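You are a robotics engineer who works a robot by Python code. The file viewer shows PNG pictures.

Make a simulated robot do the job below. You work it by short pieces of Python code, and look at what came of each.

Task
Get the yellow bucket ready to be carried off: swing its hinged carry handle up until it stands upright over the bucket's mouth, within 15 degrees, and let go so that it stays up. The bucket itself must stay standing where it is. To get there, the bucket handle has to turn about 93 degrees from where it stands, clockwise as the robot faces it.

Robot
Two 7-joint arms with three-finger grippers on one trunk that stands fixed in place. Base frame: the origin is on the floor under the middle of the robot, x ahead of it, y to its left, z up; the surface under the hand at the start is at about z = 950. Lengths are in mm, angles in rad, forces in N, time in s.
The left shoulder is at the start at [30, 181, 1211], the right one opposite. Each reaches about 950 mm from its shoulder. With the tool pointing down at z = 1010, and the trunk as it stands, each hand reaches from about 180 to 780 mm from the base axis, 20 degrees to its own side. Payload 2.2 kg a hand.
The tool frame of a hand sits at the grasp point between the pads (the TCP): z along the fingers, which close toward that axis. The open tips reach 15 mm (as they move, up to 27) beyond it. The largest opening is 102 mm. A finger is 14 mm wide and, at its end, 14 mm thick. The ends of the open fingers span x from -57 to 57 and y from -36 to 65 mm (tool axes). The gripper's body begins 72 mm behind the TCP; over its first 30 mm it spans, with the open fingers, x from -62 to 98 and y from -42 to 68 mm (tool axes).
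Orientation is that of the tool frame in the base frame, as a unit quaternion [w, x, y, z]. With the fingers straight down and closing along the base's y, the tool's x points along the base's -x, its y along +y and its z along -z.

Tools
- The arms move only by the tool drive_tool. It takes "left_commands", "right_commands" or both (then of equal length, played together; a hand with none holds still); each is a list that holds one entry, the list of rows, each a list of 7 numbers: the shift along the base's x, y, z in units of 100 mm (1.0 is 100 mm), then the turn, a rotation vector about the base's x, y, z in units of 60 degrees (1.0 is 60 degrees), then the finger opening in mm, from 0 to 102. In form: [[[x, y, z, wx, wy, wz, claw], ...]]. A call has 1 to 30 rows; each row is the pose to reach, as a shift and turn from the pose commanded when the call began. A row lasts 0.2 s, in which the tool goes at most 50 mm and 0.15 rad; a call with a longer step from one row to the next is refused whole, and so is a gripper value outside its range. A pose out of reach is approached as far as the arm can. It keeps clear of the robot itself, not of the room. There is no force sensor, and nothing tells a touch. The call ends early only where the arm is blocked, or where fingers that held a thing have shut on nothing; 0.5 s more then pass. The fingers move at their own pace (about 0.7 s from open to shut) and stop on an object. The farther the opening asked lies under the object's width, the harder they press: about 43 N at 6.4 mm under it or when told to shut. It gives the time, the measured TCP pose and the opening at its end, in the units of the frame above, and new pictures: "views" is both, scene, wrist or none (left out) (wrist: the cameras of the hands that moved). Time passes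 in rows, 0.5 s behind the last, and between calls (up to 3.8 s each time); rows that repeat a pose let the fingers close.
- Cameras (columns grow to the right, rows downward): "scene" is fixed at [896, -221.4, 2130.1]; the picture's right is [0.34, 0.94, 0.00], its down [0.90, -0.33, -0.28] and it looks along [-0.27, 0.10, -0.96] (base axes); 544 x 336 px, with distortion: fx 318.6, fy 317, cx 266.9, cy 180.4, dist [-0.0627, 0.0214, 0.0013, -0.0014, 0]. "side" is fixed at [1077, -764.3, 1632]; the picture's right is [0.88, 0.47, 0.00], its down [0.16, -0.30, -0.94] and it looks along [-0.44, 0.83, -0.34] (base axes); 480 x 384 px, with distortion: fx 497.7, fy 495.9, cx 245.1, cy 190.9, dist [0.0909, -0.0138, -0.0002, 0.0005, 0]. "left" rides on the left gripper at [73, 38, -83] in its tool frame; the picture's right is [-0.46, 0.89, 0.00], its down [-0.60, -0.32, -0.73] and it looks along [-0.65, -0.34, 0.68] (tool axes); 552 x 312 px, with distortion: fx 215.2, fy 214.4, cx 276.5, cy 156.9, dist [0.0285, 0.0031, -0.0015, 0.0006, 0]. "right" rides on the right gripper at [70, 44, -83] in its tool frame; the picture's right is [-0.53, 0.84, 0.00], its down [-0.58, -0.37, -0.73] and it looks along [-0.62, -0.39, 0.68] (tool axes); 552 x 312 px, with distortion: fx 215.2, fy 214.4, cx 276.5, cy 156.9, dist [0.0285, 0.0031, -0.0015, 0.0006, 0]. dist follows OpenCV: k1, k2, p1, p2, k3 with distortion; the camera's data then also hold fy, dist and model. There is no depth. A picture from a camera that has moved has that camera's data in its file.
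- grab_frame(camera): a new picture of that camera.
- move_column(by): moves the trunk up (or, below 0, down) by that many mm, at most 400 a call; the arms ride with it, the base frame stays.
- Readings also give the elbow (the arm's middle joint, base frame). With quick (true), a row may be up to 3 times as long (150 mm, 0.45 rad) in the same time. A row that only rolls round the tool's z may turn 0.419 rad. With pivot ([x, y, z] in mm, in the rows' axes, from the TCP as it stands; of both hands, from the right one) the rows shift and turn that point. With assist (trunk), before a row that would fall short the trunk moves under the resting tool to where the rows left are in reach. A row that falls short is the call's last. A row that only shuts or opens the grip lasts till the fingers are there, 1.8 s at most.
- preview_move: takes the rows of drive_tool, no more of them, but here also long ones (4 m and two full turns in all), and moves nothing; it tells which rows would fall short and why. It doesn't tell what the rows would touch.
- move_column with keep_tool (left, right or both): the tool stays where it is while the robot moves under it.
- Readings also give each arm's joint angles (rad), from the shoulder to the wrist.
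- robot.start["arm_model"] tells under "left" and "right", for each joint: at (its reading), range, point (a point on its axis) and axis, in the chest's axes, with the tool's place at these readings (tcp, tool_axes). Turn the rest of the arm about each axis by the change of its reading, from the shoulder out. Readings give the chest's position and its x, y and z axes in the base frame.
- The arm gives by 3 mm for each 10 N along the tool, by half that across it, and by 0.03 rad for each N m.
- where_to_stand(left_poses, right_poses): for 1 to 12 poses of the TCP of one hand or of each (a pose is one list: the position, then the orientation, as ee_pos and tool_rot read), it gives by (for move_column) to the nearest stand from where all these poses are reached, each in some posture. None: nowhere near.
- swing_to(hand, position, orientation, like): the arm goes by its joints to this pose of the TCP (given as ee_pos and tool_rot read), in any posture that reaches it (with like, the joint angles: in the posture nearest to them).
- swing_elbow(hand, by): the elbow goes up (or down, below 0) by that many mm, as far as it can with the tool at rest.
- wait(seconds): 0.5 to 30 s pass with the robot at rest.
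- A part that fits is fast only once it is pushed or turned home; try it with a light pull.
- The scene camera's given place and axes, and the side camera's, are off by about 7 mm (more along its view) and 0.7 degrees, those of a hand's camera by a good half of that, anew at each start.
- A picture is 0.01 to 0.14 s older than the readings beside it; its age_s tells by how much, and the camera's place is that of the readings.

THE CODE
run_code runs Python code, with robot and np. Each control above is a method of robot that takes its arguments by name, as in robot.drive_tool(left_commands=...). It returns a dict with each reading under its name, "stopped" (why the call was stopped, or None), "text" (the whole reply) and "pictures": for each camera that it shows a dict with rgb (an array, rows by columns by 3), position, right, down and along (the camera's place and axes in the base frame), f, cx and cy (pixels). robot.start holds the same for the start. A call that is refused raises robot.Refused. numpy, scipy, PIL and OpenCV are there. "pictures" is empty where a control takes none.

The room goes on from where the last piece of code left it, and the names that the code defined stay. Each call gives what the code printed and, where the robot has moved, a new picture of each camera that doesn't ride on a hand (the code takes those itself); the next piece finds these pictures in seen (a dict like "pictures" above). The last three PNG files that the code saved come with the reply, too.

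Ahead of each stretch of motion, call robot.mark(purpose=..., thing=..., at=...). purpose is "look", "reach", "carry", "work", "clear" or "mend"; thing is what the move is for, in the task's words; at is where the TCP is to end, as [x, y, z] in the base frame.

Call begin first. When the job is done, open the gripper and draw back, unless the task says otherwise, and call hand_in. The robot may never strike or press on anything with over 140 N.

Request:
begin()

```text
The code runs in /workdir/runs/start0.
time_s: 0.0
left_ee_pos: [476.7, 136.9, 1474.5]
left_tool_rot: [0.0, -0.001, 1.0, 0.0]
left_finger_gap: 99.8
left_joint angles: [-0.447, 0.361, -0.058, 1.065, -0.335, 1.908, 0.356]
left_elbow: [174.4, 235.1, 1557.2]
right_ee_pos: [498.6, -251.0, 1484.0]
right_tool_rot: [-0.001, 0.0, 1.0, 0.0]
right_finger_gap: 99.8
right_joint angles: [-0.229, 0.429, -0.154, 0.935, -0.374, 1.983, 0.087]
right_elbow: [195.7, -263.3, 1544.5]
trunk travel left (down, up): [-296.0, 244.0]
chest position: [4.7, -0.6, 1210.3]
chest axes: [[1.0, 0.0004, -0.0029], [-0.0004, 1.0, 0.0003], [0.0029, -0.0003, 1.0]]
at 0 s; pictures: scene, side
```

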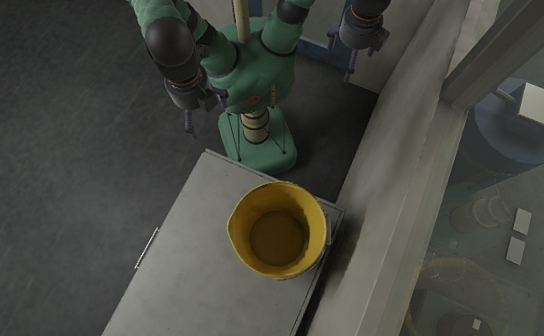

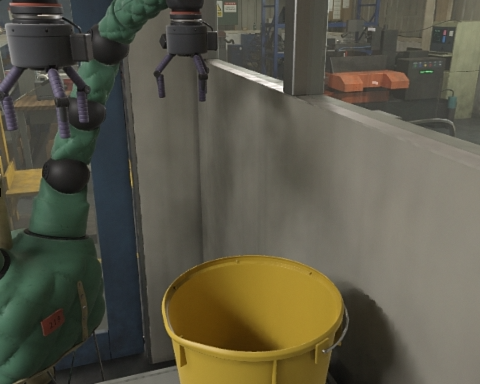

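```python
from PIL import Image
import cv2
print(robot.start.keys())
P={}
for c in ['scene','side','left','right']:
    r=robot.grab_frame(camera=c)
    p=r['pictures'][c]; P[c]=p
    print(c,{k:v for k,v in p.items() if k!='rgb'})
def save(p,name,box=None,s=3):
    im=Image.fromarray(p['rgb'] if isinstance(p,dict) else p)
    if box: im=im.crop(box)
    im.resize((int(im.width*s),int(im.height*s)),Image.BICUBIC).save(name)
save(P['scene'],'a.png',(200,150,360,310),6)
save(P['side'],'b.png',(140,230,380,384),5)
save(P['left'],'c.png',None,2.5)
print(robot.start['arm_model'])
```

```text
dict_keys(['stopped', 'text', 'time_s', 'left_ee_pos', 'left_tool_rot', 'left_finger_gap', 'left_joint angles', 'left_elbow', 'right_ee_pos', 'right_tool_rot', 'right_finger_gap', 'right_joint angles', 'right_elbow', 'trunk travel left (down, up)', 'chest position', 'chest axes', 'pictures', 'arm_model'])
scene {'position': array([ 896. , -221.4, 2130.1]), 'right': array([0.3398, 0.9405, 0.    ]), 'down': array([ 0.9022, -0.326 , -0.2825]), 'along': array([-0.2657,  0.096 , -0.9593]), 'f': 318.6, 'cx': 266.9, 'cy': 180.4, 'fy': 317.0, 'dist': array([-0.0627,  0.0214,  0.0013, -0.0014,  0.    ]), 'model': 'radial', 'age_s': 0.052}
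side {'position': array([1077. , -764.3, 1632. ]), 'right': array([0.8833, 0.4688, 0.    ]), 'down': array([ 0.1613, -0.3039, -0.939 ]), 'along': array([-0.4402,  0.8294, -0.344 ]), 'f': 497.7, 'cx': 245.1, 'cy': 190.9, 'fy': 495.9, 'dist': array([ 0.0909, -0.0138, -0.0002,  0.0005,  0.    ]), 'model': 'radial', 'age_s': 0.025}
left {'position': array([ 403.5,  173.8, 1559.6]), 'right': array([ 4.632e-01,  8.863e-01, -8.000e-04]), 'down': array([ 0.6054, -0.3157,  0.7306]), 'along': array([ 0.6474, -0.3389, -0.6827]), 'f': 215.2, 'cx': 276.5, 'cy': 156.9, 'fy': 214.4, 'dist': array([ 0.0285,  0.0031, -0.0015,  0.0006,  0.    ]), 'model': 'radial', 'age_s': 0.02}
right {'position': array([ 428.1, -206.2, 1567.2]), 'right': array([ 5.328e-01,  8.462e-01, -4.000e-04]), 'down': array([ 0.5778, -0.3636,  0.7306]), 'along': array([ 0.6182, -0.3896, -0.6827]), 'f': 215.2, 'cx': 276.5, 'cy': 156.9, 'fy': 214.4, 'dist': array([ 0.0285,  0.0031, -0.0015,  0.0006,  0.    ]), 'model': 'radial', 'age_s': 0.05}
{'left': {'at': [-0.44628, 0.36146, -0.05707, 1.06517, -0.33475, 1.90817, 0.3564], 'range': [[-2.25147, 2.25147], [-1.46608, 2.05949], [-0.45379, 1.65806], [0.03491, 2.56563], [-2.86234, 2.86234], [-2.00713, 2.00713], [-3.00197, 3.00197]], 'point': [[27.0, 124.1, -156.0], [26.5, 181.6, 1.4], [85.7, 214.9, 175.8], [168.6, 234.8, 346.8], [259.2, 214.3, 417.7], [466.7, 137.1, 496.6], [467.1, 137.0, 426.6]], 'axis': [[-0.0027, 0.3432, 0.9393], [0.4326, 0.8472, -0.3083], [0.4326, 0.8472, -0.3083], [0.4326, 0.8472, -0.3083], [-0.8829, 0.3287, -0.3355], [0.3485, 0.9373, 0.0012], [-0.0049, 0.0005, 1.0]], 'slides': [False, False, False, False, False, False, False], 'tcp': [467.8, 137.0, 268.1], 'tool_axes': [[-1.0, -0.0005, -0.0049], [-0.0005, 1.0, -0.0005], [0.0049, -0.0005, -1.0]]}, 'right':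 {'at': [-0.22951, 0.43005, -0.15341, 0.93567, -0.3735, 1.98339, 0.08674], 'range': [[-2.25147, 2.25147], [-1.46608, 2.05949], [-0.45379, 1.65806], [0.03491, 2.56563], [-2.86234, 2.86234], [-2.00713, 2.00713], [-3.00197, 3.00197]], 'point': [[27.0, -123.5, -155.9], [26.5, -180.9, 1.5], [102.0, -222.5, 167.6], [187.0, -261.9, 334.1], [274.6, -268.1, 411.3], [488.6, -249.4, 506.6], [489.0, -249.4, 436.6]], 'axis': [[0.0027, 0.3426, -0.9395], [-0.2284, 0.9149, 0.333], [-0.2284, 0.9149, 0.333], [-0.2284, 0.9149, 0.333], [0.9107, 0.0799, 0.4053], [-0.0871, 0.9962, -0.0006], [0.0047, -0.0002, -1.0]], 'slides': [False, False, False, False, False, False, False], 'tcp': [489.7, -249.4, 278.1], 'tool_axes': [[-1.0, -0.0005, -0.0047], [-0.0005, 1.0, -0.0002], [0.0047, -0.0002, -1.0]]}}
at 0 s; pictures: a.png, b.png, c.png
```

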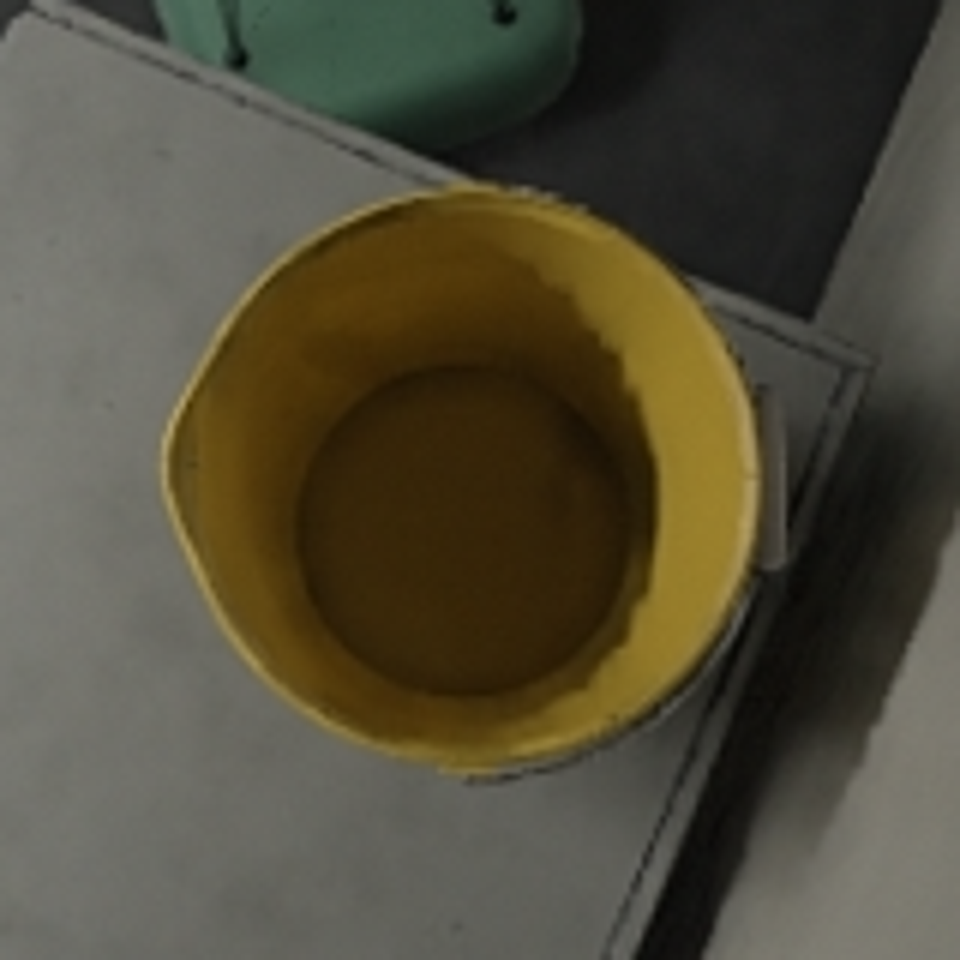

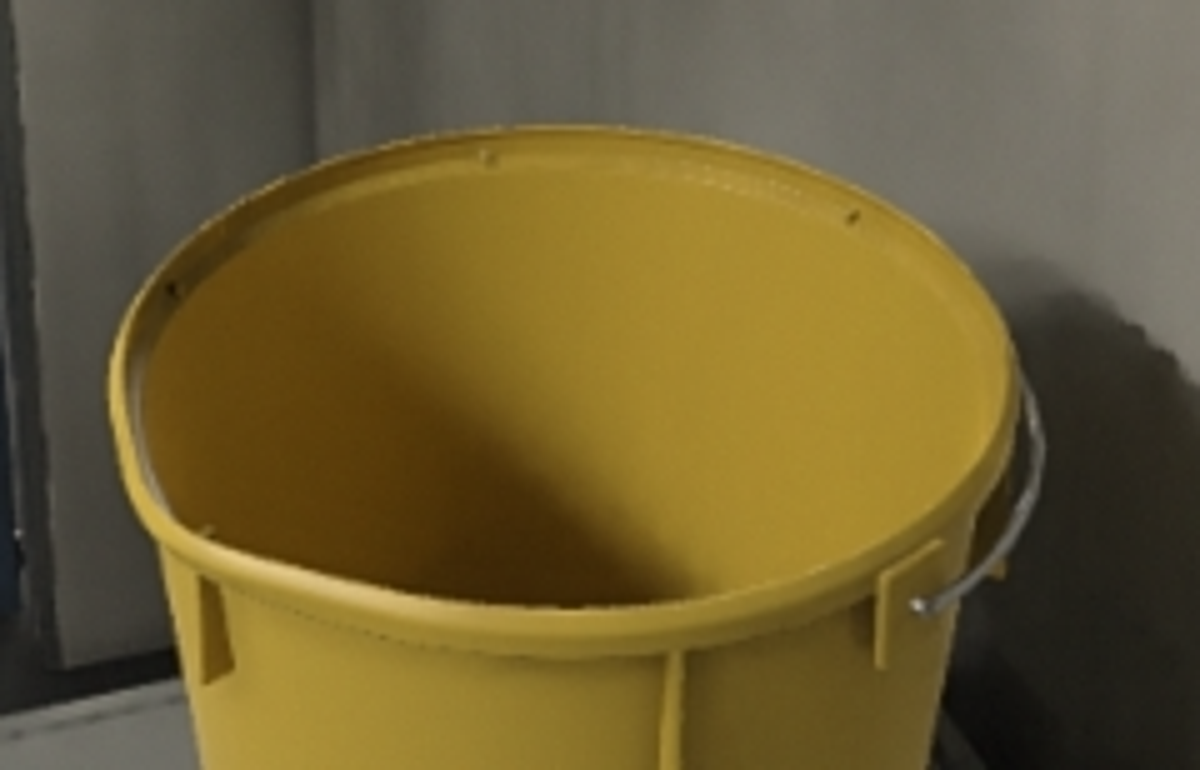

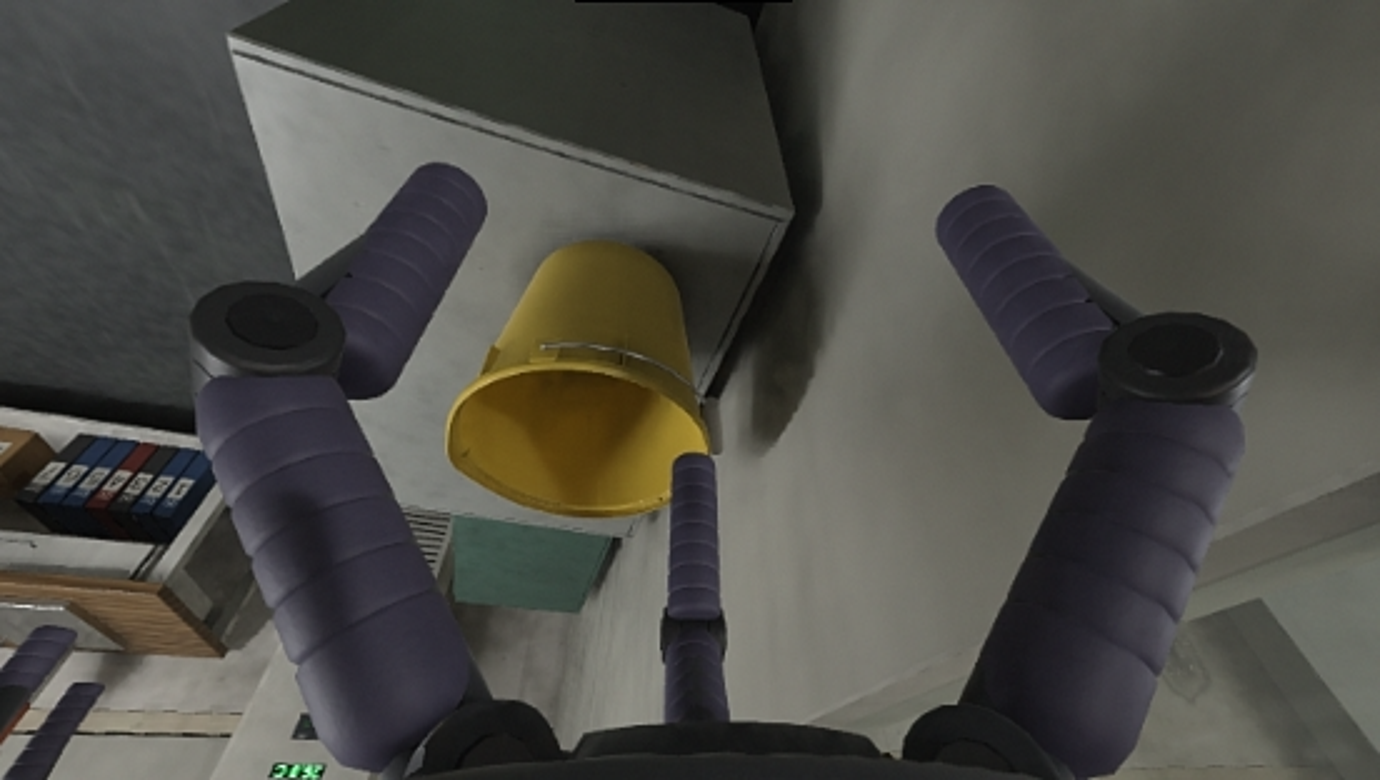

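```python
save(P['right'],'a.png',None,2.5)
save(P['left'],'b.png',(165,85,315,220),8)
save(P['scene'],'c.png',(260,170,360,290),9)
```

```text
at 0 s; pictures: a.png, b.png, c.png
```

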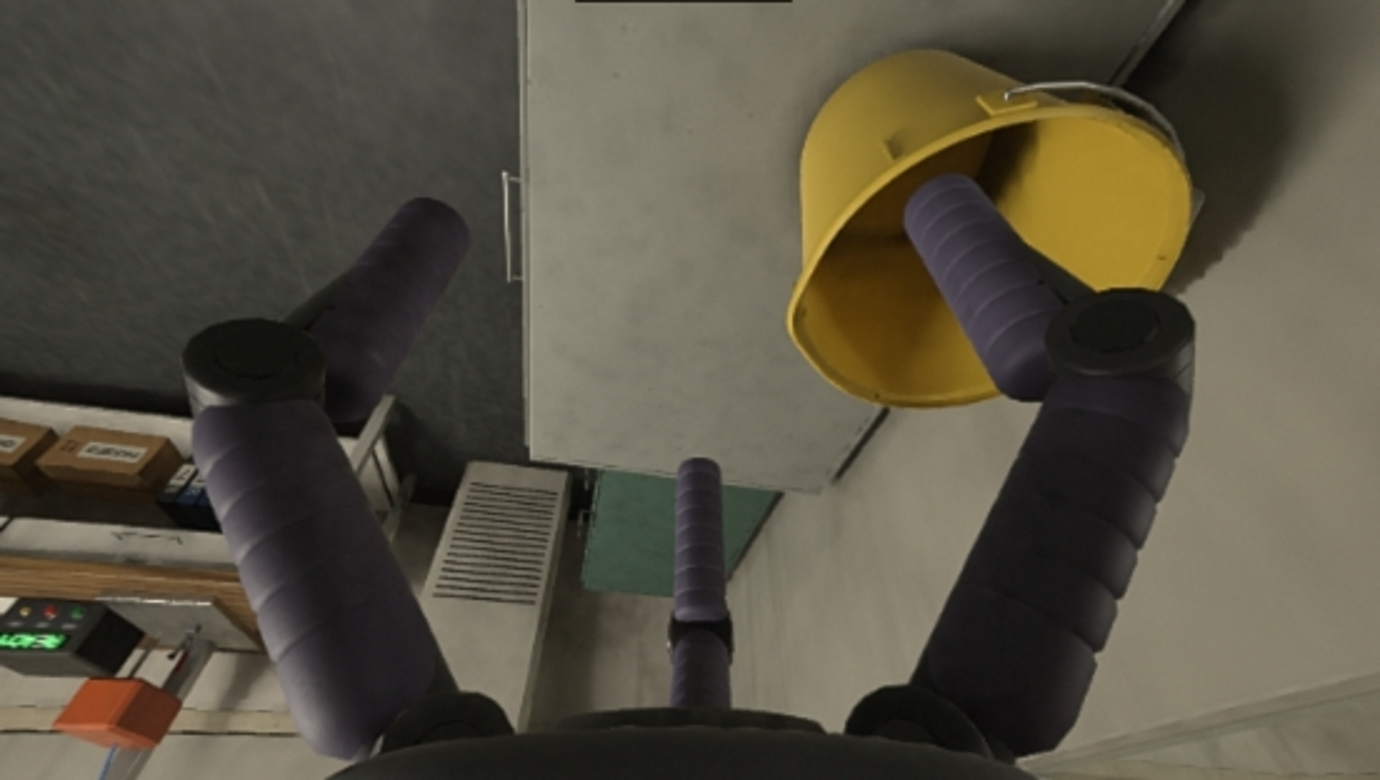

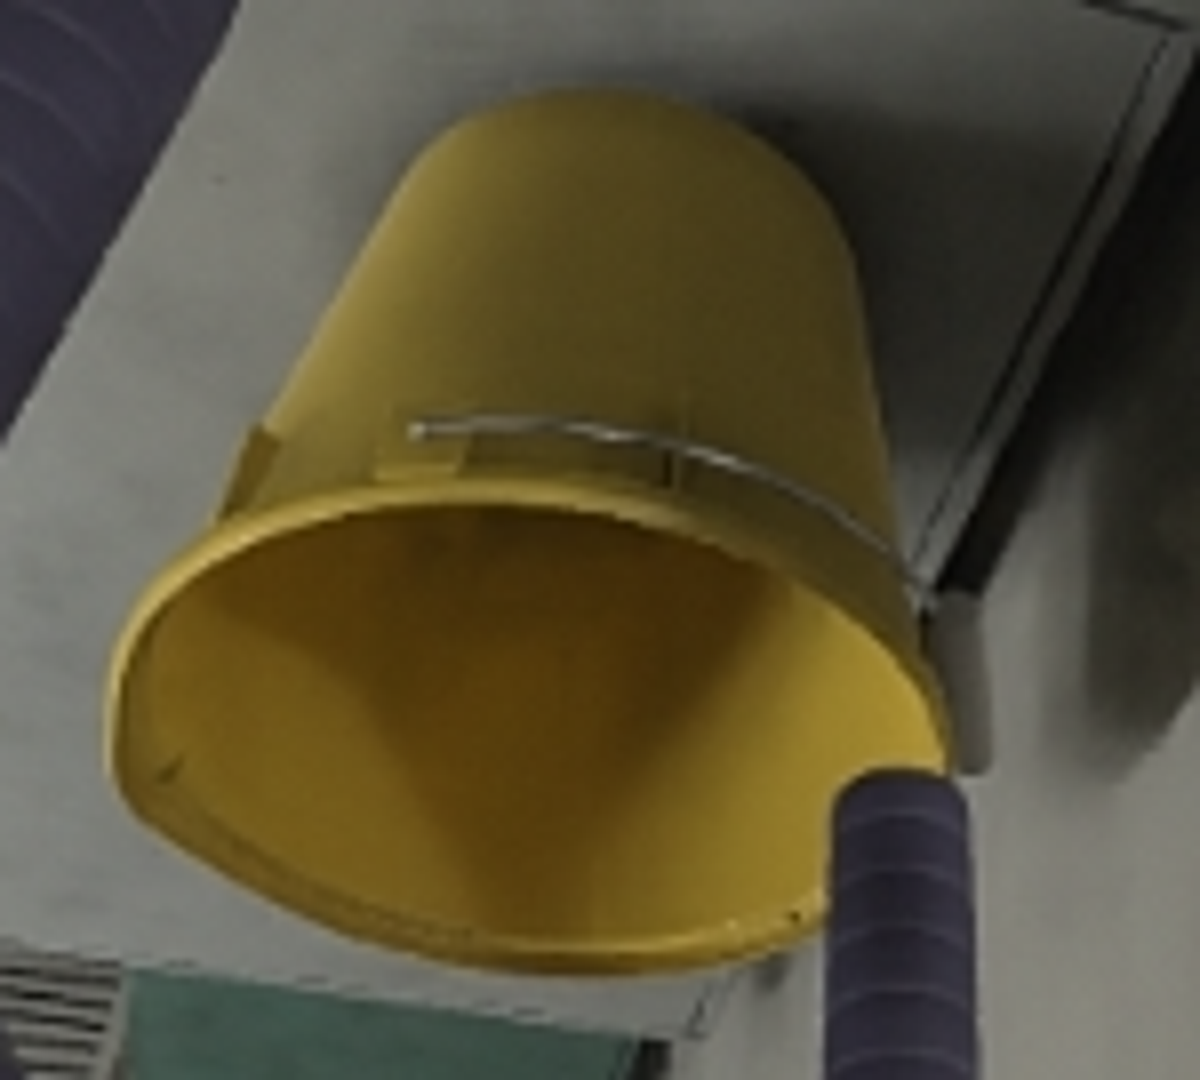

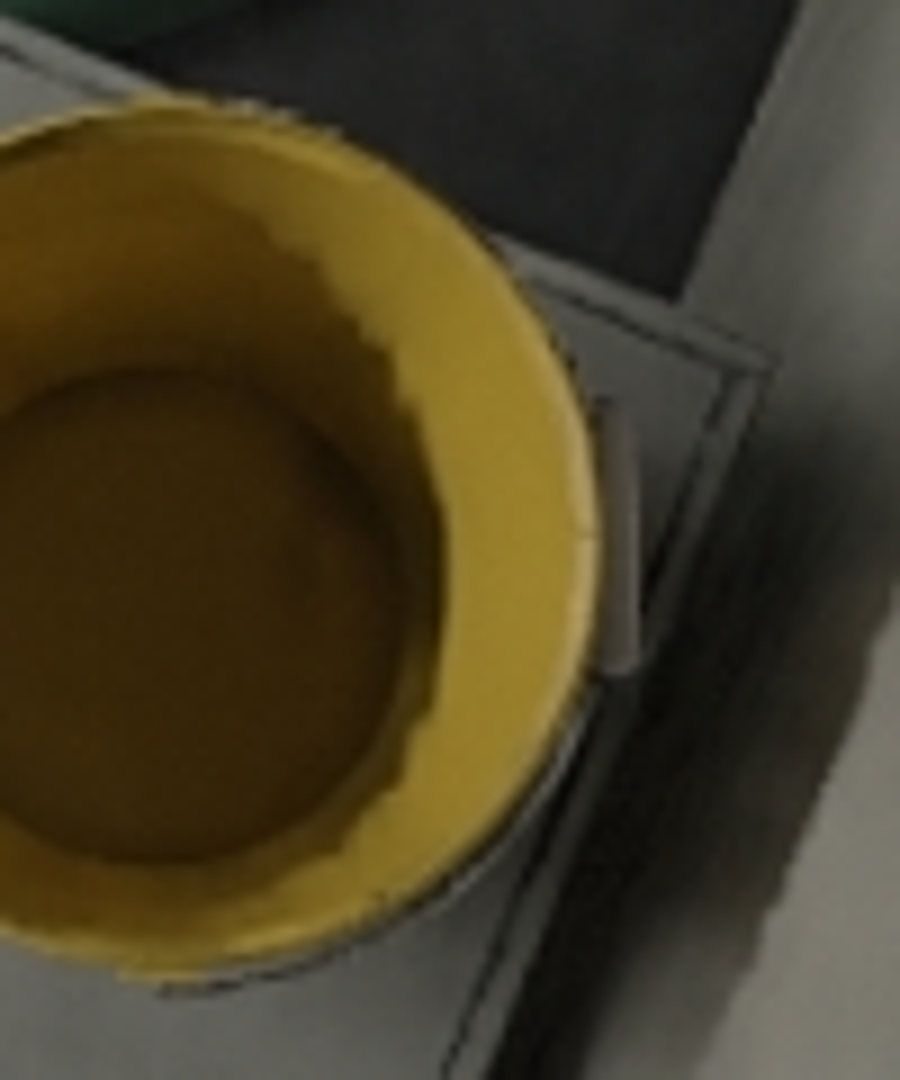

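```python
from scipy.spatial.transform import Rotation as Rot
from scipy.optimize import least_squares
np.set_printoptions(precision=3,suppress=True)
def KD(p): return np.array([[p['f'],0,p['cx']],[0,p['fy'],p['cy']],[0,0,1.]]),np.array(p['dist'],float)
def Rc(p): return np.array([p['right'],p['down'],p['along']],float)
def ray(p,u):
    K,D=KD(p); x=cv2.undistortPoints(np.array([[u]],float),K,D)[0,0]
    d=Rc(p).T@np.array([x[0],x[1],1]); return np.array(p['position'],float),d/np.linalg.norm(d)
def proj(p,X):
    K,D=KD(p); X=np.atleast_2d(X).astype(float); Y=(X-p['position'])@Rc(p).T
    return cv2.projectPoints(Y,np.zeros(3),np.zeros(3),K,D)[0][:,0]
def tri(obs):
    A=np.zeros((3,3));b=np.zeros(3);rs=[ray(p,u) for p,u in obs]
    for o,d in rs:
        M=np.eye(3)-np.outer(d,d);A+=M;b+=M@o
    X=np.linalg.solve(A,b)
    return X,[round(float(np.linalg.norm(np.cross(X-o,d))),1) for o,d in rs]
def onz(p,u,z):
    o,d=ray(p,u); return o+d*(z-o[2])/d[2]
def px(x0,y0,s,u,v): return (x0+u/s-.5,y0+v/s-.5)
L,R,S,D_=P['left'],P['right'],P['scene'],P['side']
print('near hinge',tri([(L,px(165,85,8,415,430)),(R,px(0,0,2.5,1008,97))]))
print('far hinge',tri([(D_,px(140,230,5,918,606)),(S,px(260,170,9,160,990))]))
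print('grip near',tri([(L,px(165,85,8,953,600)),(S,px(260,170,9,610,405))]))
print('grip far',tri([(L,px(165,85,8,968,770)),(S,px(260,170,9,617,672))]))
print('spout',tri([(L,px(165,85,8,110,770)),(S,px(200,150,6,165,465)),(R,px(0,0,2.5,790,325))]))
print('cab corner L',tri([(L,px(0,0,2.5,792,213)),(S,px(260,170,9,775,362))]))
print('cab corner R',tri([(L,px(0,0,2.5,229,37)),(S,(206.5,149))]))
save(P['right'],'a.png',(305,0,505,175),6)
save(P['side'],'b.png',None,3)
save(P['scene'],'c.png',None,2.5)
```

```text
near hinge (array([ 638.424, -104.343, 1189.72 ]), [3.3, 3.3])
far hinge (array([ 912.169, -202.697, 1186.376]), [10.4, 10.4])
grip near (array([ 791.314,    2.043, 1175.67 ]), [8.9, 8.9])
grip far (array([ 874.3  ,  -31.901, 1179.591]), [9.7, 9.7])
spout (array([ 724.53 , -294.311, 1195.963]), [14.9, 10.7, 8.0])
cab corner L (array([771.942, 134.606, 925.953]), [10.6, 10.6])
cab corner R (array([ 345.978, -290.925,  937.258]), [12.1, 12.1])
at 0 s; pictures: a.png, b.png, c.png
```

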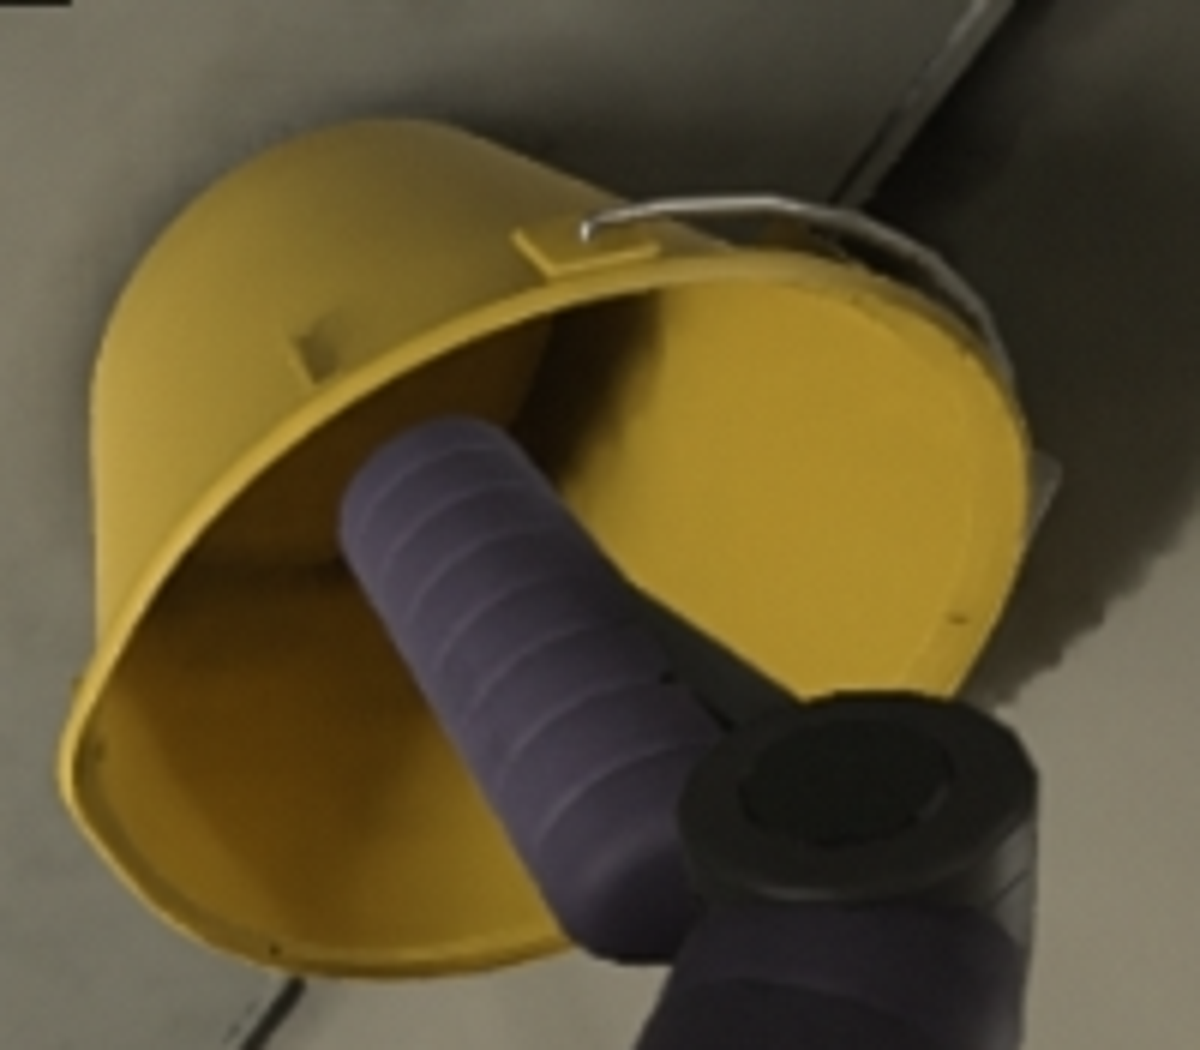

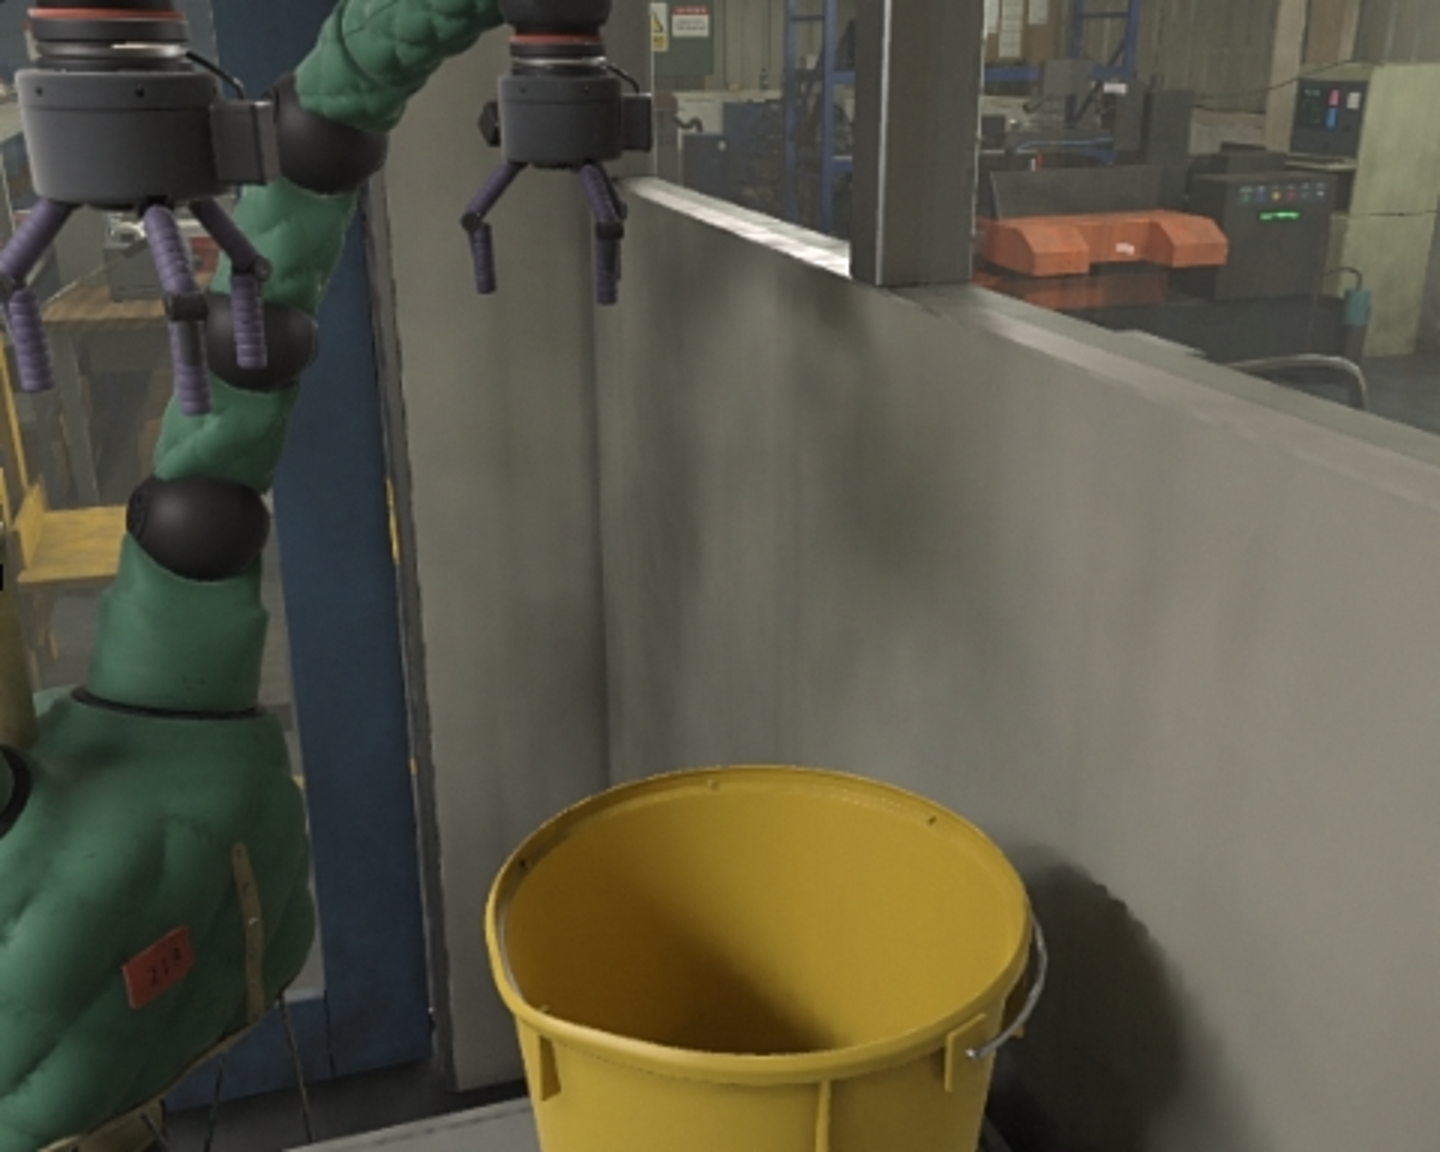

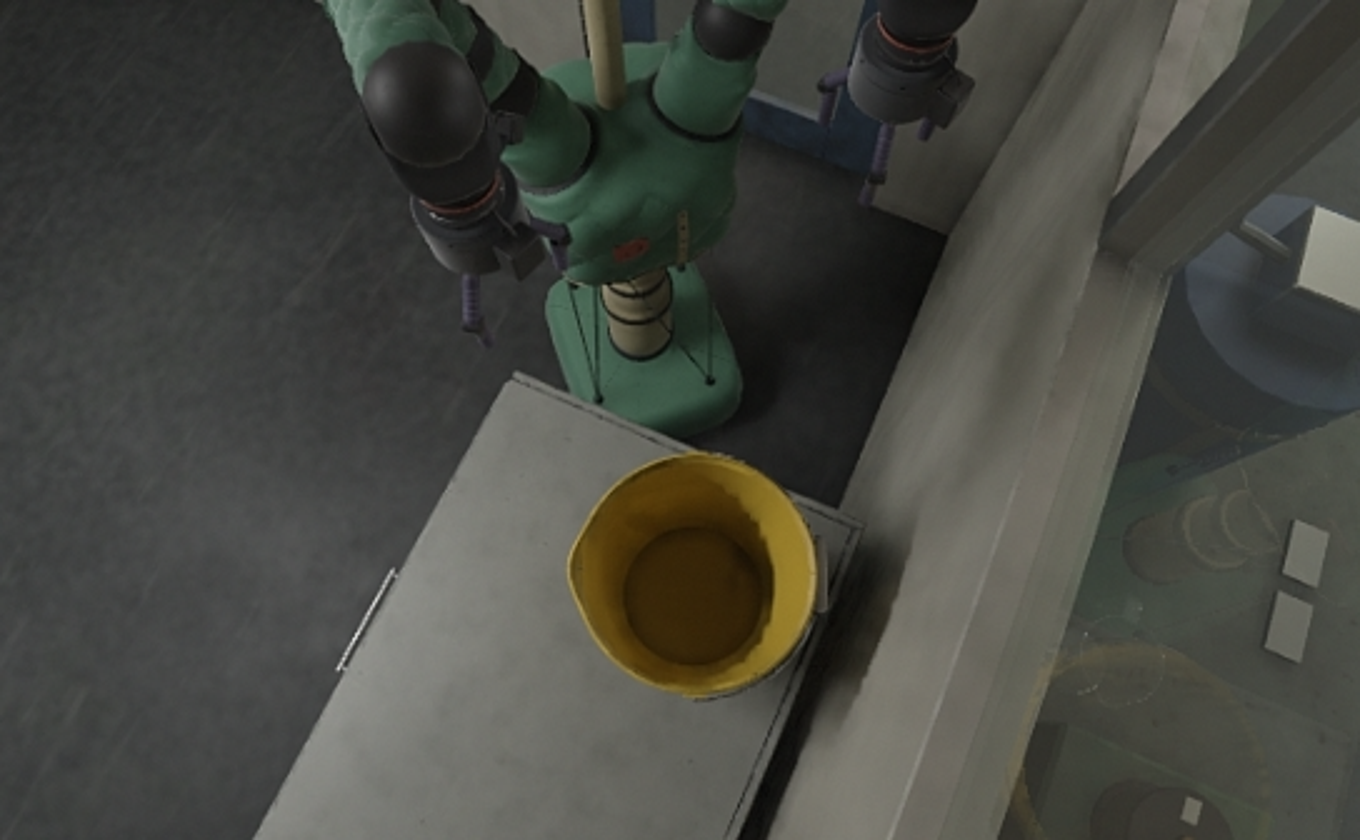

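```python
from PIL import ImageDraw
def Rq(q): return Rot.from_quat([q[1],q[2],q[3],q[0]]).as_matrix()
def qR(M):
    q=Rot.from_matrix(M).as_quat(); return [float(q[3]),float(q[0]),float(q[1]),float(q[2])]
st=robot.start
def tips(pos,q,gap,z=8):
    r=gap/2+7
    return np.array([np.array(pos)+Rq(q)@np.array([r*np.cos(a),r*np.sin(a),z]) for a in np.radians([90,-30,210])])
TL=tips(st['left_ee_pos'],st['left_tool_rot'],99.8,15);TR=tips(st['right_ee_pos'],st['right_tool_rot'],99.8,15)
def view(p,name,box,s,pts=None,lines=None,gam=1.0):
    a=(255*(p['rgb']/255.)**gam).astype(np.uint8)
    if box is None: box=(0,0,a.shape[1],a.shape[0])
    im=Image.fromarray(a).crop(box); im=im.resize((int(im.width*s),int(im.height*s)),Image.BICUBIC)
    d=ImageDraw.Draw(im)
    f=lambda X:(proj(p,X)+.5-np.array(box[:2]))*s
    if pts is not None:
        for u in f(pts): d.ellipse([u[0]-3,u[1]-3,u[0]+3,u[1]+3],outline=(255,0,0))
    for l in (lines or []):
        d.line([tuple(u) for u in f(l)],fill=(0,255,255),width=1)
    if name: im.save(name)
    return im
T=np.vstack([TL,TR])
print(proj(S,T),proj(D_,T),proj(L,T),proj(R,TR),sep='\n')
view(S,'a.png',(150,0,400,150),6,T,gam=.6)
view(D_,'b.png',(0,0,230,150),6,T,gam=.7)
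view(L,'c.png',None,2.7,T,gam=.7)
```

```text
[[364.521  53.329]
 [326.094  47.299]
 [342.035  78.356]
 [220.17  103.674]
 [179.593  97.452]
 [190.838 133.011]]
[[208.828  90.243]
 [168.055  93.885]
 [207.382  97.664]
 [ 88.815 118.308]
 [ 19.358 125.115]
 [ 70.23  133.149]]
[[379.801  86.695]
 [180.572  79.289]
 [275.241 184.235]
 [ 20.781 253.638]
 [-87.874 256.06 ]
 [ 32.978 275.53 ]]
[[374.789  84.29 ]
 [175.232  91.456]
 [278.857 187.233]]
at 0 s; pictures: a.png, b.png, c.png
```

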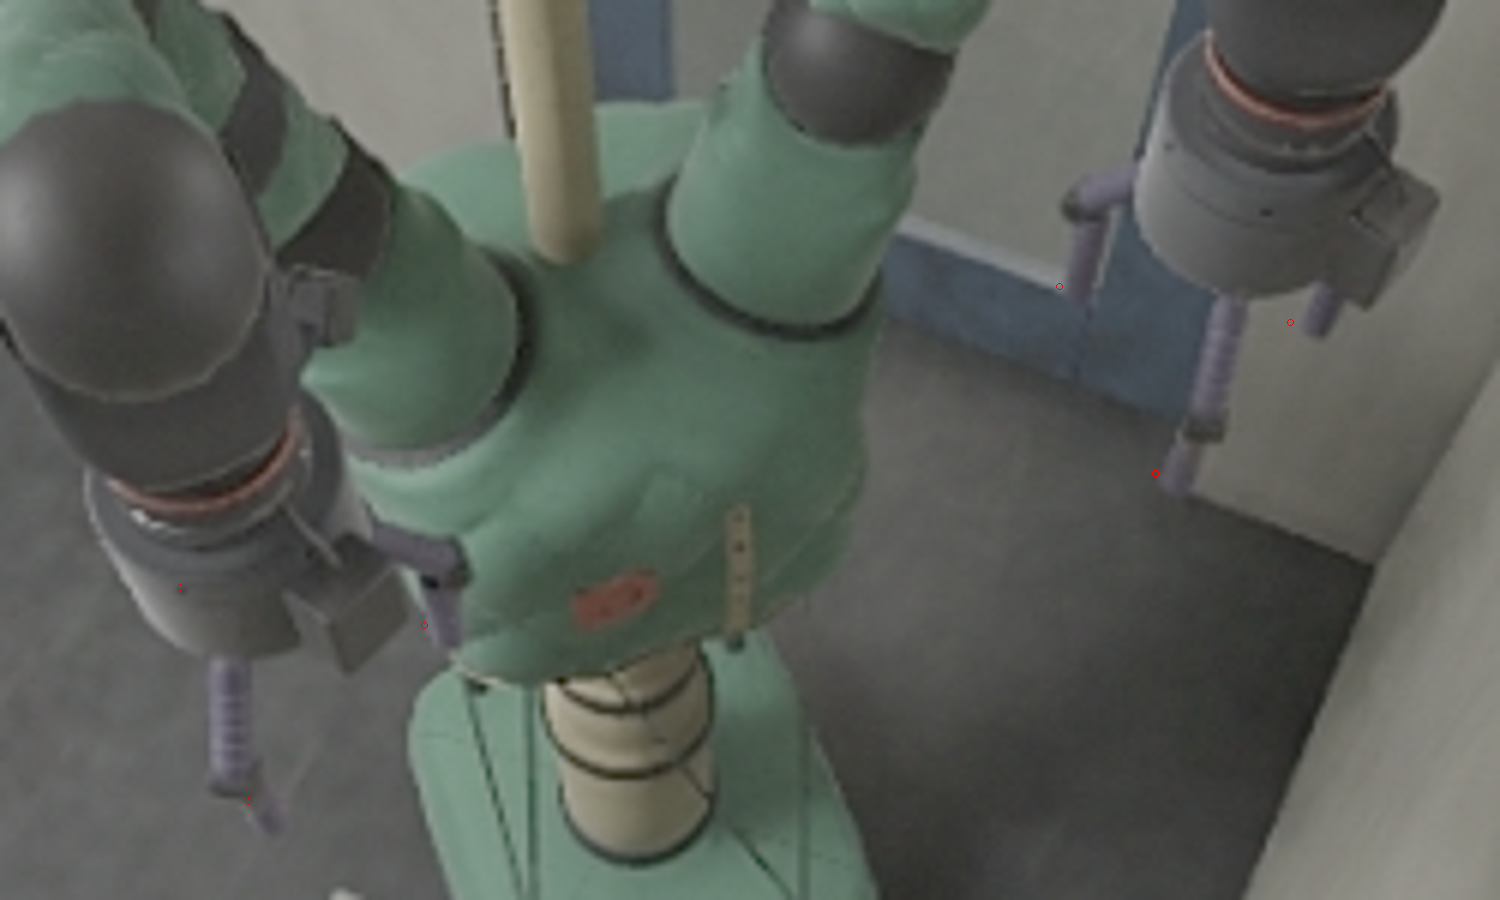

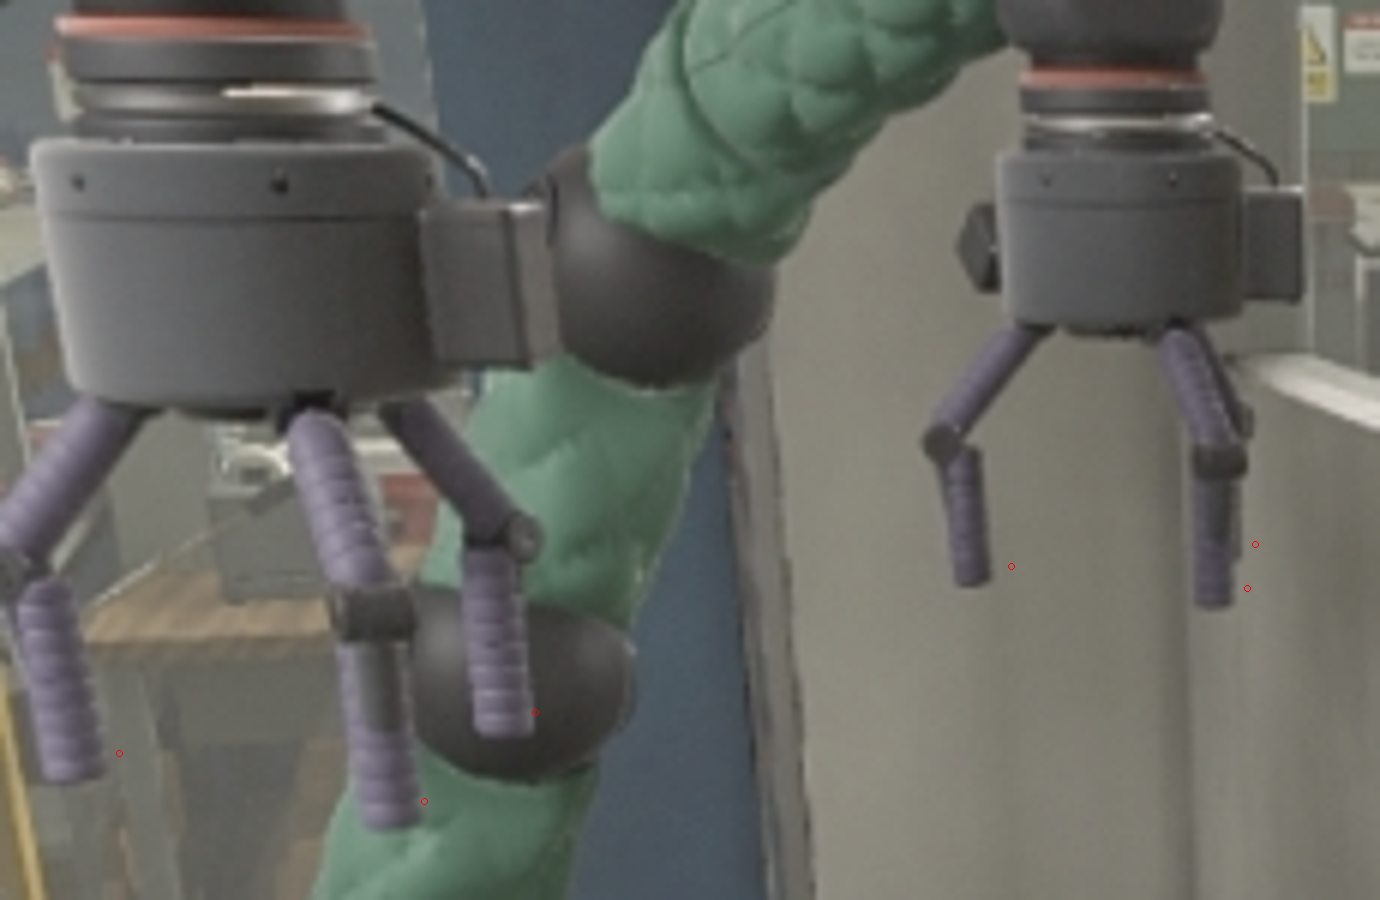

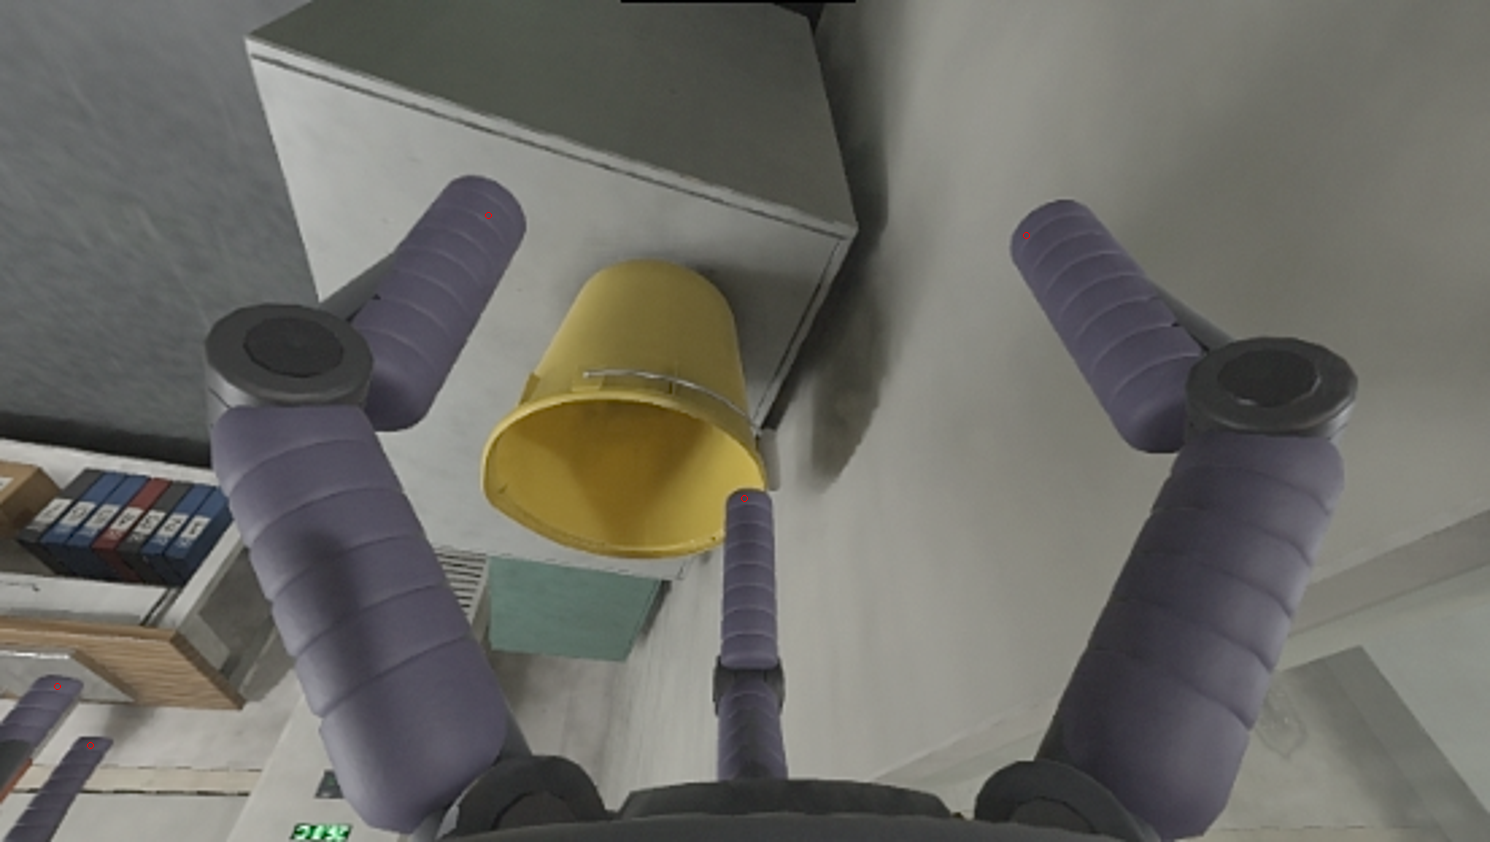

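```python
def adj(p,d):
    q=dict(p); M=Rc(p); M2=Rot.from_rotvec(d[3:]).as_matrix()@M
    q['position']=p['position']+M.T@d[:3]; q['right'],q['down'],q['along']=M2; return q
sc=lambda u,v:px(150,0,6,u,v); sd=lambda u,v:px(0,0,6,u,v); lf=lambda u,v:px(0,0,2.7,u,v); rt=lambda u,v:px(0,0,2.5,u,v)
known=[('scene',TL[0],sc(1316,327)),('scene',TL[1],sc(1075,297)),('scene',TL[2],sc(1177,487)),('scene',TR[0],sc(447,636)),('scene',TR[2],sc(272,820)),
('side',TL[0],sd(1226,558)),('side',TL[1],sd(972,582)),('side',TL[2],sd(1214,603)),('side',TR[0],sd(504,731)),('side',TR[1],sd(76,776)),('side',TR[2],sd(393,823)),
('left',TL[0],lf(1058,243)),('left',TL[1],lf(478,220)),('left',TL[2],lf(748,503)),('left',TR[0],lf(60,688)),('left',TR[2],lf(93,746)),
('right',TR[0],rt(946,215)),('right',TR[1],rt(426,238)),('right',TR[2],rt(698,470))]
s2=lambda u,v:px(200,150,6,u,v); d2=lambda u,v:px(140,230,5,u,v); l2=lambda u,v:px(165,85,8,u,v); r2=lambda u,v:px(305,0,6,u,v); s3=lambda u,v:px(260,170,9,u,v)
# bumps by angle from +a (far hinge) toward +b (grip)
bumps={-90:[('side',d2(205,533)),('left',l2(170,772)),('right',r2(97,748)),('scene',s2(192,465))],
 -30:[('left',l2(467,934)),('right',r2(273,948))],30:[('left',l2(795,916)),('scene',s2(613,719))],
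 90:[('side',d2(853,217)),('right',r2(958,618)),('scene',s2(750,477))],150:[('side',d2(487,157)),('scene',s2(605,238))],210:[('side',d2(173,290))]}
hn=[('left',l2(415,430)),('right',r2(588,226))]; hf=[('side',d2(925,607)),('scene',s3(160,988))]
gn=[('left',l2(953,603)),('scene',s3(610,407))]; gf=[('left',l2(966,765)),('scene',s3(617,670))]
free={'cL':[('left',px(0,0,2.5,793,212)),('scene',s3(777,360))],'cR':[('left',px(0,0,2.5,228,37)),('scene',px(0,0,2.5,516,371))]}
cams=['scene','side','left','right']
def unpack(x):
    C={c:adj(P[c],x[6*i:6*i+6]) for i,c in enumerate(cams)}
    return C,x[24:]
def res(x):
    C,m=unpack(x); cx,cy,yaw,rb,zb,W,zh,H,zg,gl=m[:10]
    a=np.array([np.cos(yaw),np.sin(yaw),0]);b=np.array([-a[1],a[0],0]);c=np.array([cx,cy,0]);Z=np.array([0,0,1.])
    r=[]
    for i,cn in enumerate(cams):
        sp,sr=(7,.012) if i<2 else (3.5,.006)
        r+=list(x[6*i:6*i+3]/sp)+list(x[6*i+3:6*i+6]/sr)
    for cn,X,u in known:
        dist=np.linalg.norm(X-C[cn]['position']); sg=np.hypot(.6,1.5*C[cn]['f']/dist)
        r+=list((proj(C[cn],X)[0]-u)/sg)
    def add(X,obs,sg=.6):
        for cn,u in obs: r.extend((proj(C[cn],X)[0]-u)/sg)
    for an,obs in bumps.items(): add(c+rb*(np.cos(np.radians(an))*a+np.sin(np.radians(an))*b)+zb*Z,obs)
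    add(c-W*a+zh*Z,hn);add(c+W*a+zh*Z,hf);add(c-gl*a+H*b+zg*Z,gn,.8);add(c+gl*a+H*b+zg*Z,gf,.8)
    add(np.r_[m[10:12],m[14]],free['cL']);add(np.r_[m[12:14],m[14]],free['cR'])
    return np.array(r)
x0=np.r_[np.zeros(24),775,-150,-.35,130,1210,145,1188,150,1178,45,772,135,346,-291,950]
sol=least_squares(res,x0,x_scale='jac',loss='soft_l1')
cov=np.linalg.inv(sol.jac.T@sol.jac)
print(sol.x[:24].reshape(4,6));print(sol.x[24:]);print(np.sqrt(np.diag(cov))[24:]);print(np.round(res(sol.x)[24:],1))
C,m=unpack(sol.x); DC={c:sol.x[6*i:6*i+6] for i,c in enumerate(cams)}
```

```text
[[-3.022 -3.315  4.809 -0.004  0.009 -0.006]
 [ 1.304  1.718  0.406 -0.005 -0.008 -0.01 ]
 [-0.884 -3.625  2.093  0.017 -0.001 -0.004]
 [ 0.408 -1.151  1.306  0.001  0.001 -0.001]]
[ 773.861 -156.304   -0.368  135.427 1200.461  144.49  1191.01   145.497
 1186.375   43.831  764.881  125.555  344.302 -295.38   945.14 ]
[1.618 1.334 0.004 0.715 1.76  1.216 2.14  1.721 2.935 1.48  3.235 2.813
 2.786 3.981 5.119]
[-0.3  0.6  1.4 -0.3  0.5 -1.  -0.3  0.9 -0.4 -0.2 -0.4 -0.1  1.3 -0.1
  0.2 -0.2 -0.4 -0.1  0.8 -0.3 -0.6 -0.5 -2.9 -0.5  1.   0.2 -0.2 -0.2
 -0.6 -0.   0.2 -0.8 -0.9 -0.1  1.3 -0.7 -0.   0.6  0.6  1.8 -0.   1.5
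 -0.6  1.8 -0.1 -0.1 -1.6  0.6  0.3 -0.1  0.  -0.1 -0.1  0.4 -0.1 -0.5
 -0.4  0.3 -0.  -1.  -0.5  0.7  0.7  0.2  0.4  0.   0.8 -0.2  0.5 -0.9
 -0.7 -0.3  0.1 -0.2  0.2  0.5 -0.8 -0.3  1.6 -0.3 -0.6  0.2  0.5  0.2
 -0.7 -0.1 -0.4 -0.1  0.6  0.9]
at 0 s; pictures: none, as the robot has not moved
```

```python
Z=np.array([0,0,1.])
def frame(m):
    a=np.array([np.cos(m[2]),np.sin(m[2]),0]);b=np.array([-a[1],a[0],0]);c=np.array([m[0],m[1],0]);return c,a,b
c,a,b=frame(m)
def loc(X): X=np.array(X)-c; return np.array([X@a,X@b,X[2]])
rimobs=[('scene',s2(*u)) for u in [(470,183),(690,285),(760,470),(738,590),(660,705),(400,762),(300,237)]]+\
 [('side',d2(*u)) for u in [(560,124),(300,170),(800,162),(950,250),(1019,380),(110,370),(150,275)]]+\
 [('left',l2(*u)) for u in [(600,977),(750,962),(450,962),(946,740)]]+[('right',r2(*u)) for u in [(1031,490),(1000,622),(420,979),(530,962),(760,251),(480,308)]]
def circ(R,z,t0=0,t1=360,n=361):
    t=np.radians(np.linspace(t0,t1,n)); return c+R*(np.outer(np.cos(t),a)+np.outer(np.sin(t),b))+z*Z
def rr(x):
    cc=circ(x[0],x[1],n=2000); out=[]
    for cn,u in rimobs:
        o,d=ray(C[cn],u); out.append(np.linalg.norm(np.cross(cc-o,d),axis=1).min()-x[2])
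    return np.array(out)
s_=least_squares(rr,[135,1212,4]);print(s_.x,np.round(s_.fun,1))
for cn,us in [('left',[l2(*u) for u in [(500,424),(600,435),(700,456),(800,497),(880,550),(925,595)]]),('right',[r2(*u) for u in [(660,208),(770,203),(860,220),(930,262),(980,315),(1005,370)]]),('side',[d2(*u) for u in [(960,588),(1005,545),(1030,490),(1040,445),(1030,400)]])]:
    for u in us:
        q=loc(onz(C[cn],u,1187)); print(cn,q,np.hypot(q[0],q[1]))
# wall: floor line in scene, sill edge
for u in [(946,237),(841,503)]: print('wall floor',onz(C['scene'],px(0,0,2.5,*u),0))
print('post',tri([(C['scene'],px(0,0,2.5,1098,247)),(C['side'],px(0,0,3,851,278))]))
lines=[circ(s_.x[0]+s_.x[2],s_.x[1]),np.array([c-m[9]*a+m[7]*b+m[8]*Z,c+m[9]*a+m[7]*b+m[8]*Z]),np.array([c-m[5]*a+m[6]*Z,c+m[5]*a+m[6]*Z])]
view(C['scene'],'a.png',(210,160,360,300),7,None,lines,.7)
view(C['left'],'b.png',(165,85,315,220),8,None,lines,.7)
view(C['right'],'c.png',(305,0,505,175),6,None,lines,.7);
```

```text
[ 139.952 1210.442    1.073] [ 1.4 -0.2  0.3  0.3  0.5  0.2  1.  -0.7 -0.5 -0.7  1.1 -0.1 -0.6 -0.7
 -0.6  0.  -0.3  0.4  0.2 -0.8  0.4 -0.1 -0.2 -0.3]
left [-140.02    21.965 1187.   ] 141.73233735974387
left [-132.402   49.624 1187.   ] 141.39621479627104
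left [-120.647   76.881 1187.   ] 143.06121098520694
left [-100.141  103.538 1187.   ] 144.04283245758546
left [ -73.827  124.747 1187.   ] 144.95641508227388
left [ -50.913  136.567 1187.   ] 145.74854064477663
right [-142.568   18.738 1187.   ] 143.79435890254712
right [-137.677   46.007 1187.   ] 145.16102480711484
right [-128.187   70.012 1187.   ] 146.060056362767
right [-112.851   91.901 1187.   ] 145.53761222570526
right [ -94.794  110.794 1187.   ] 145.81187807356721
right [ -76.568  124.291 1187.   ] 145.98244945516595
side [ 142.982   17.98  1187.   ] 144.10764353244747
side [ 139.195   42.697 1187.   ] 145.59661049028264
side [ 127.721   69.092 1187.   ] 145.21177902974676
side [ 115.618   89.736 1187.   ] 146.35561964290835
side [  98.657  106.965 1187.   ] 145.51537165185468
wall floor [ -71.102 1010.403    0.   ]
wall floor [585.631 367.575   0.   ]
post (array([ 637.041,  298.841, 1455.56 ]), [11.0, 11.0])
at 0 s; pictures: a.png, b.png, c.png
```

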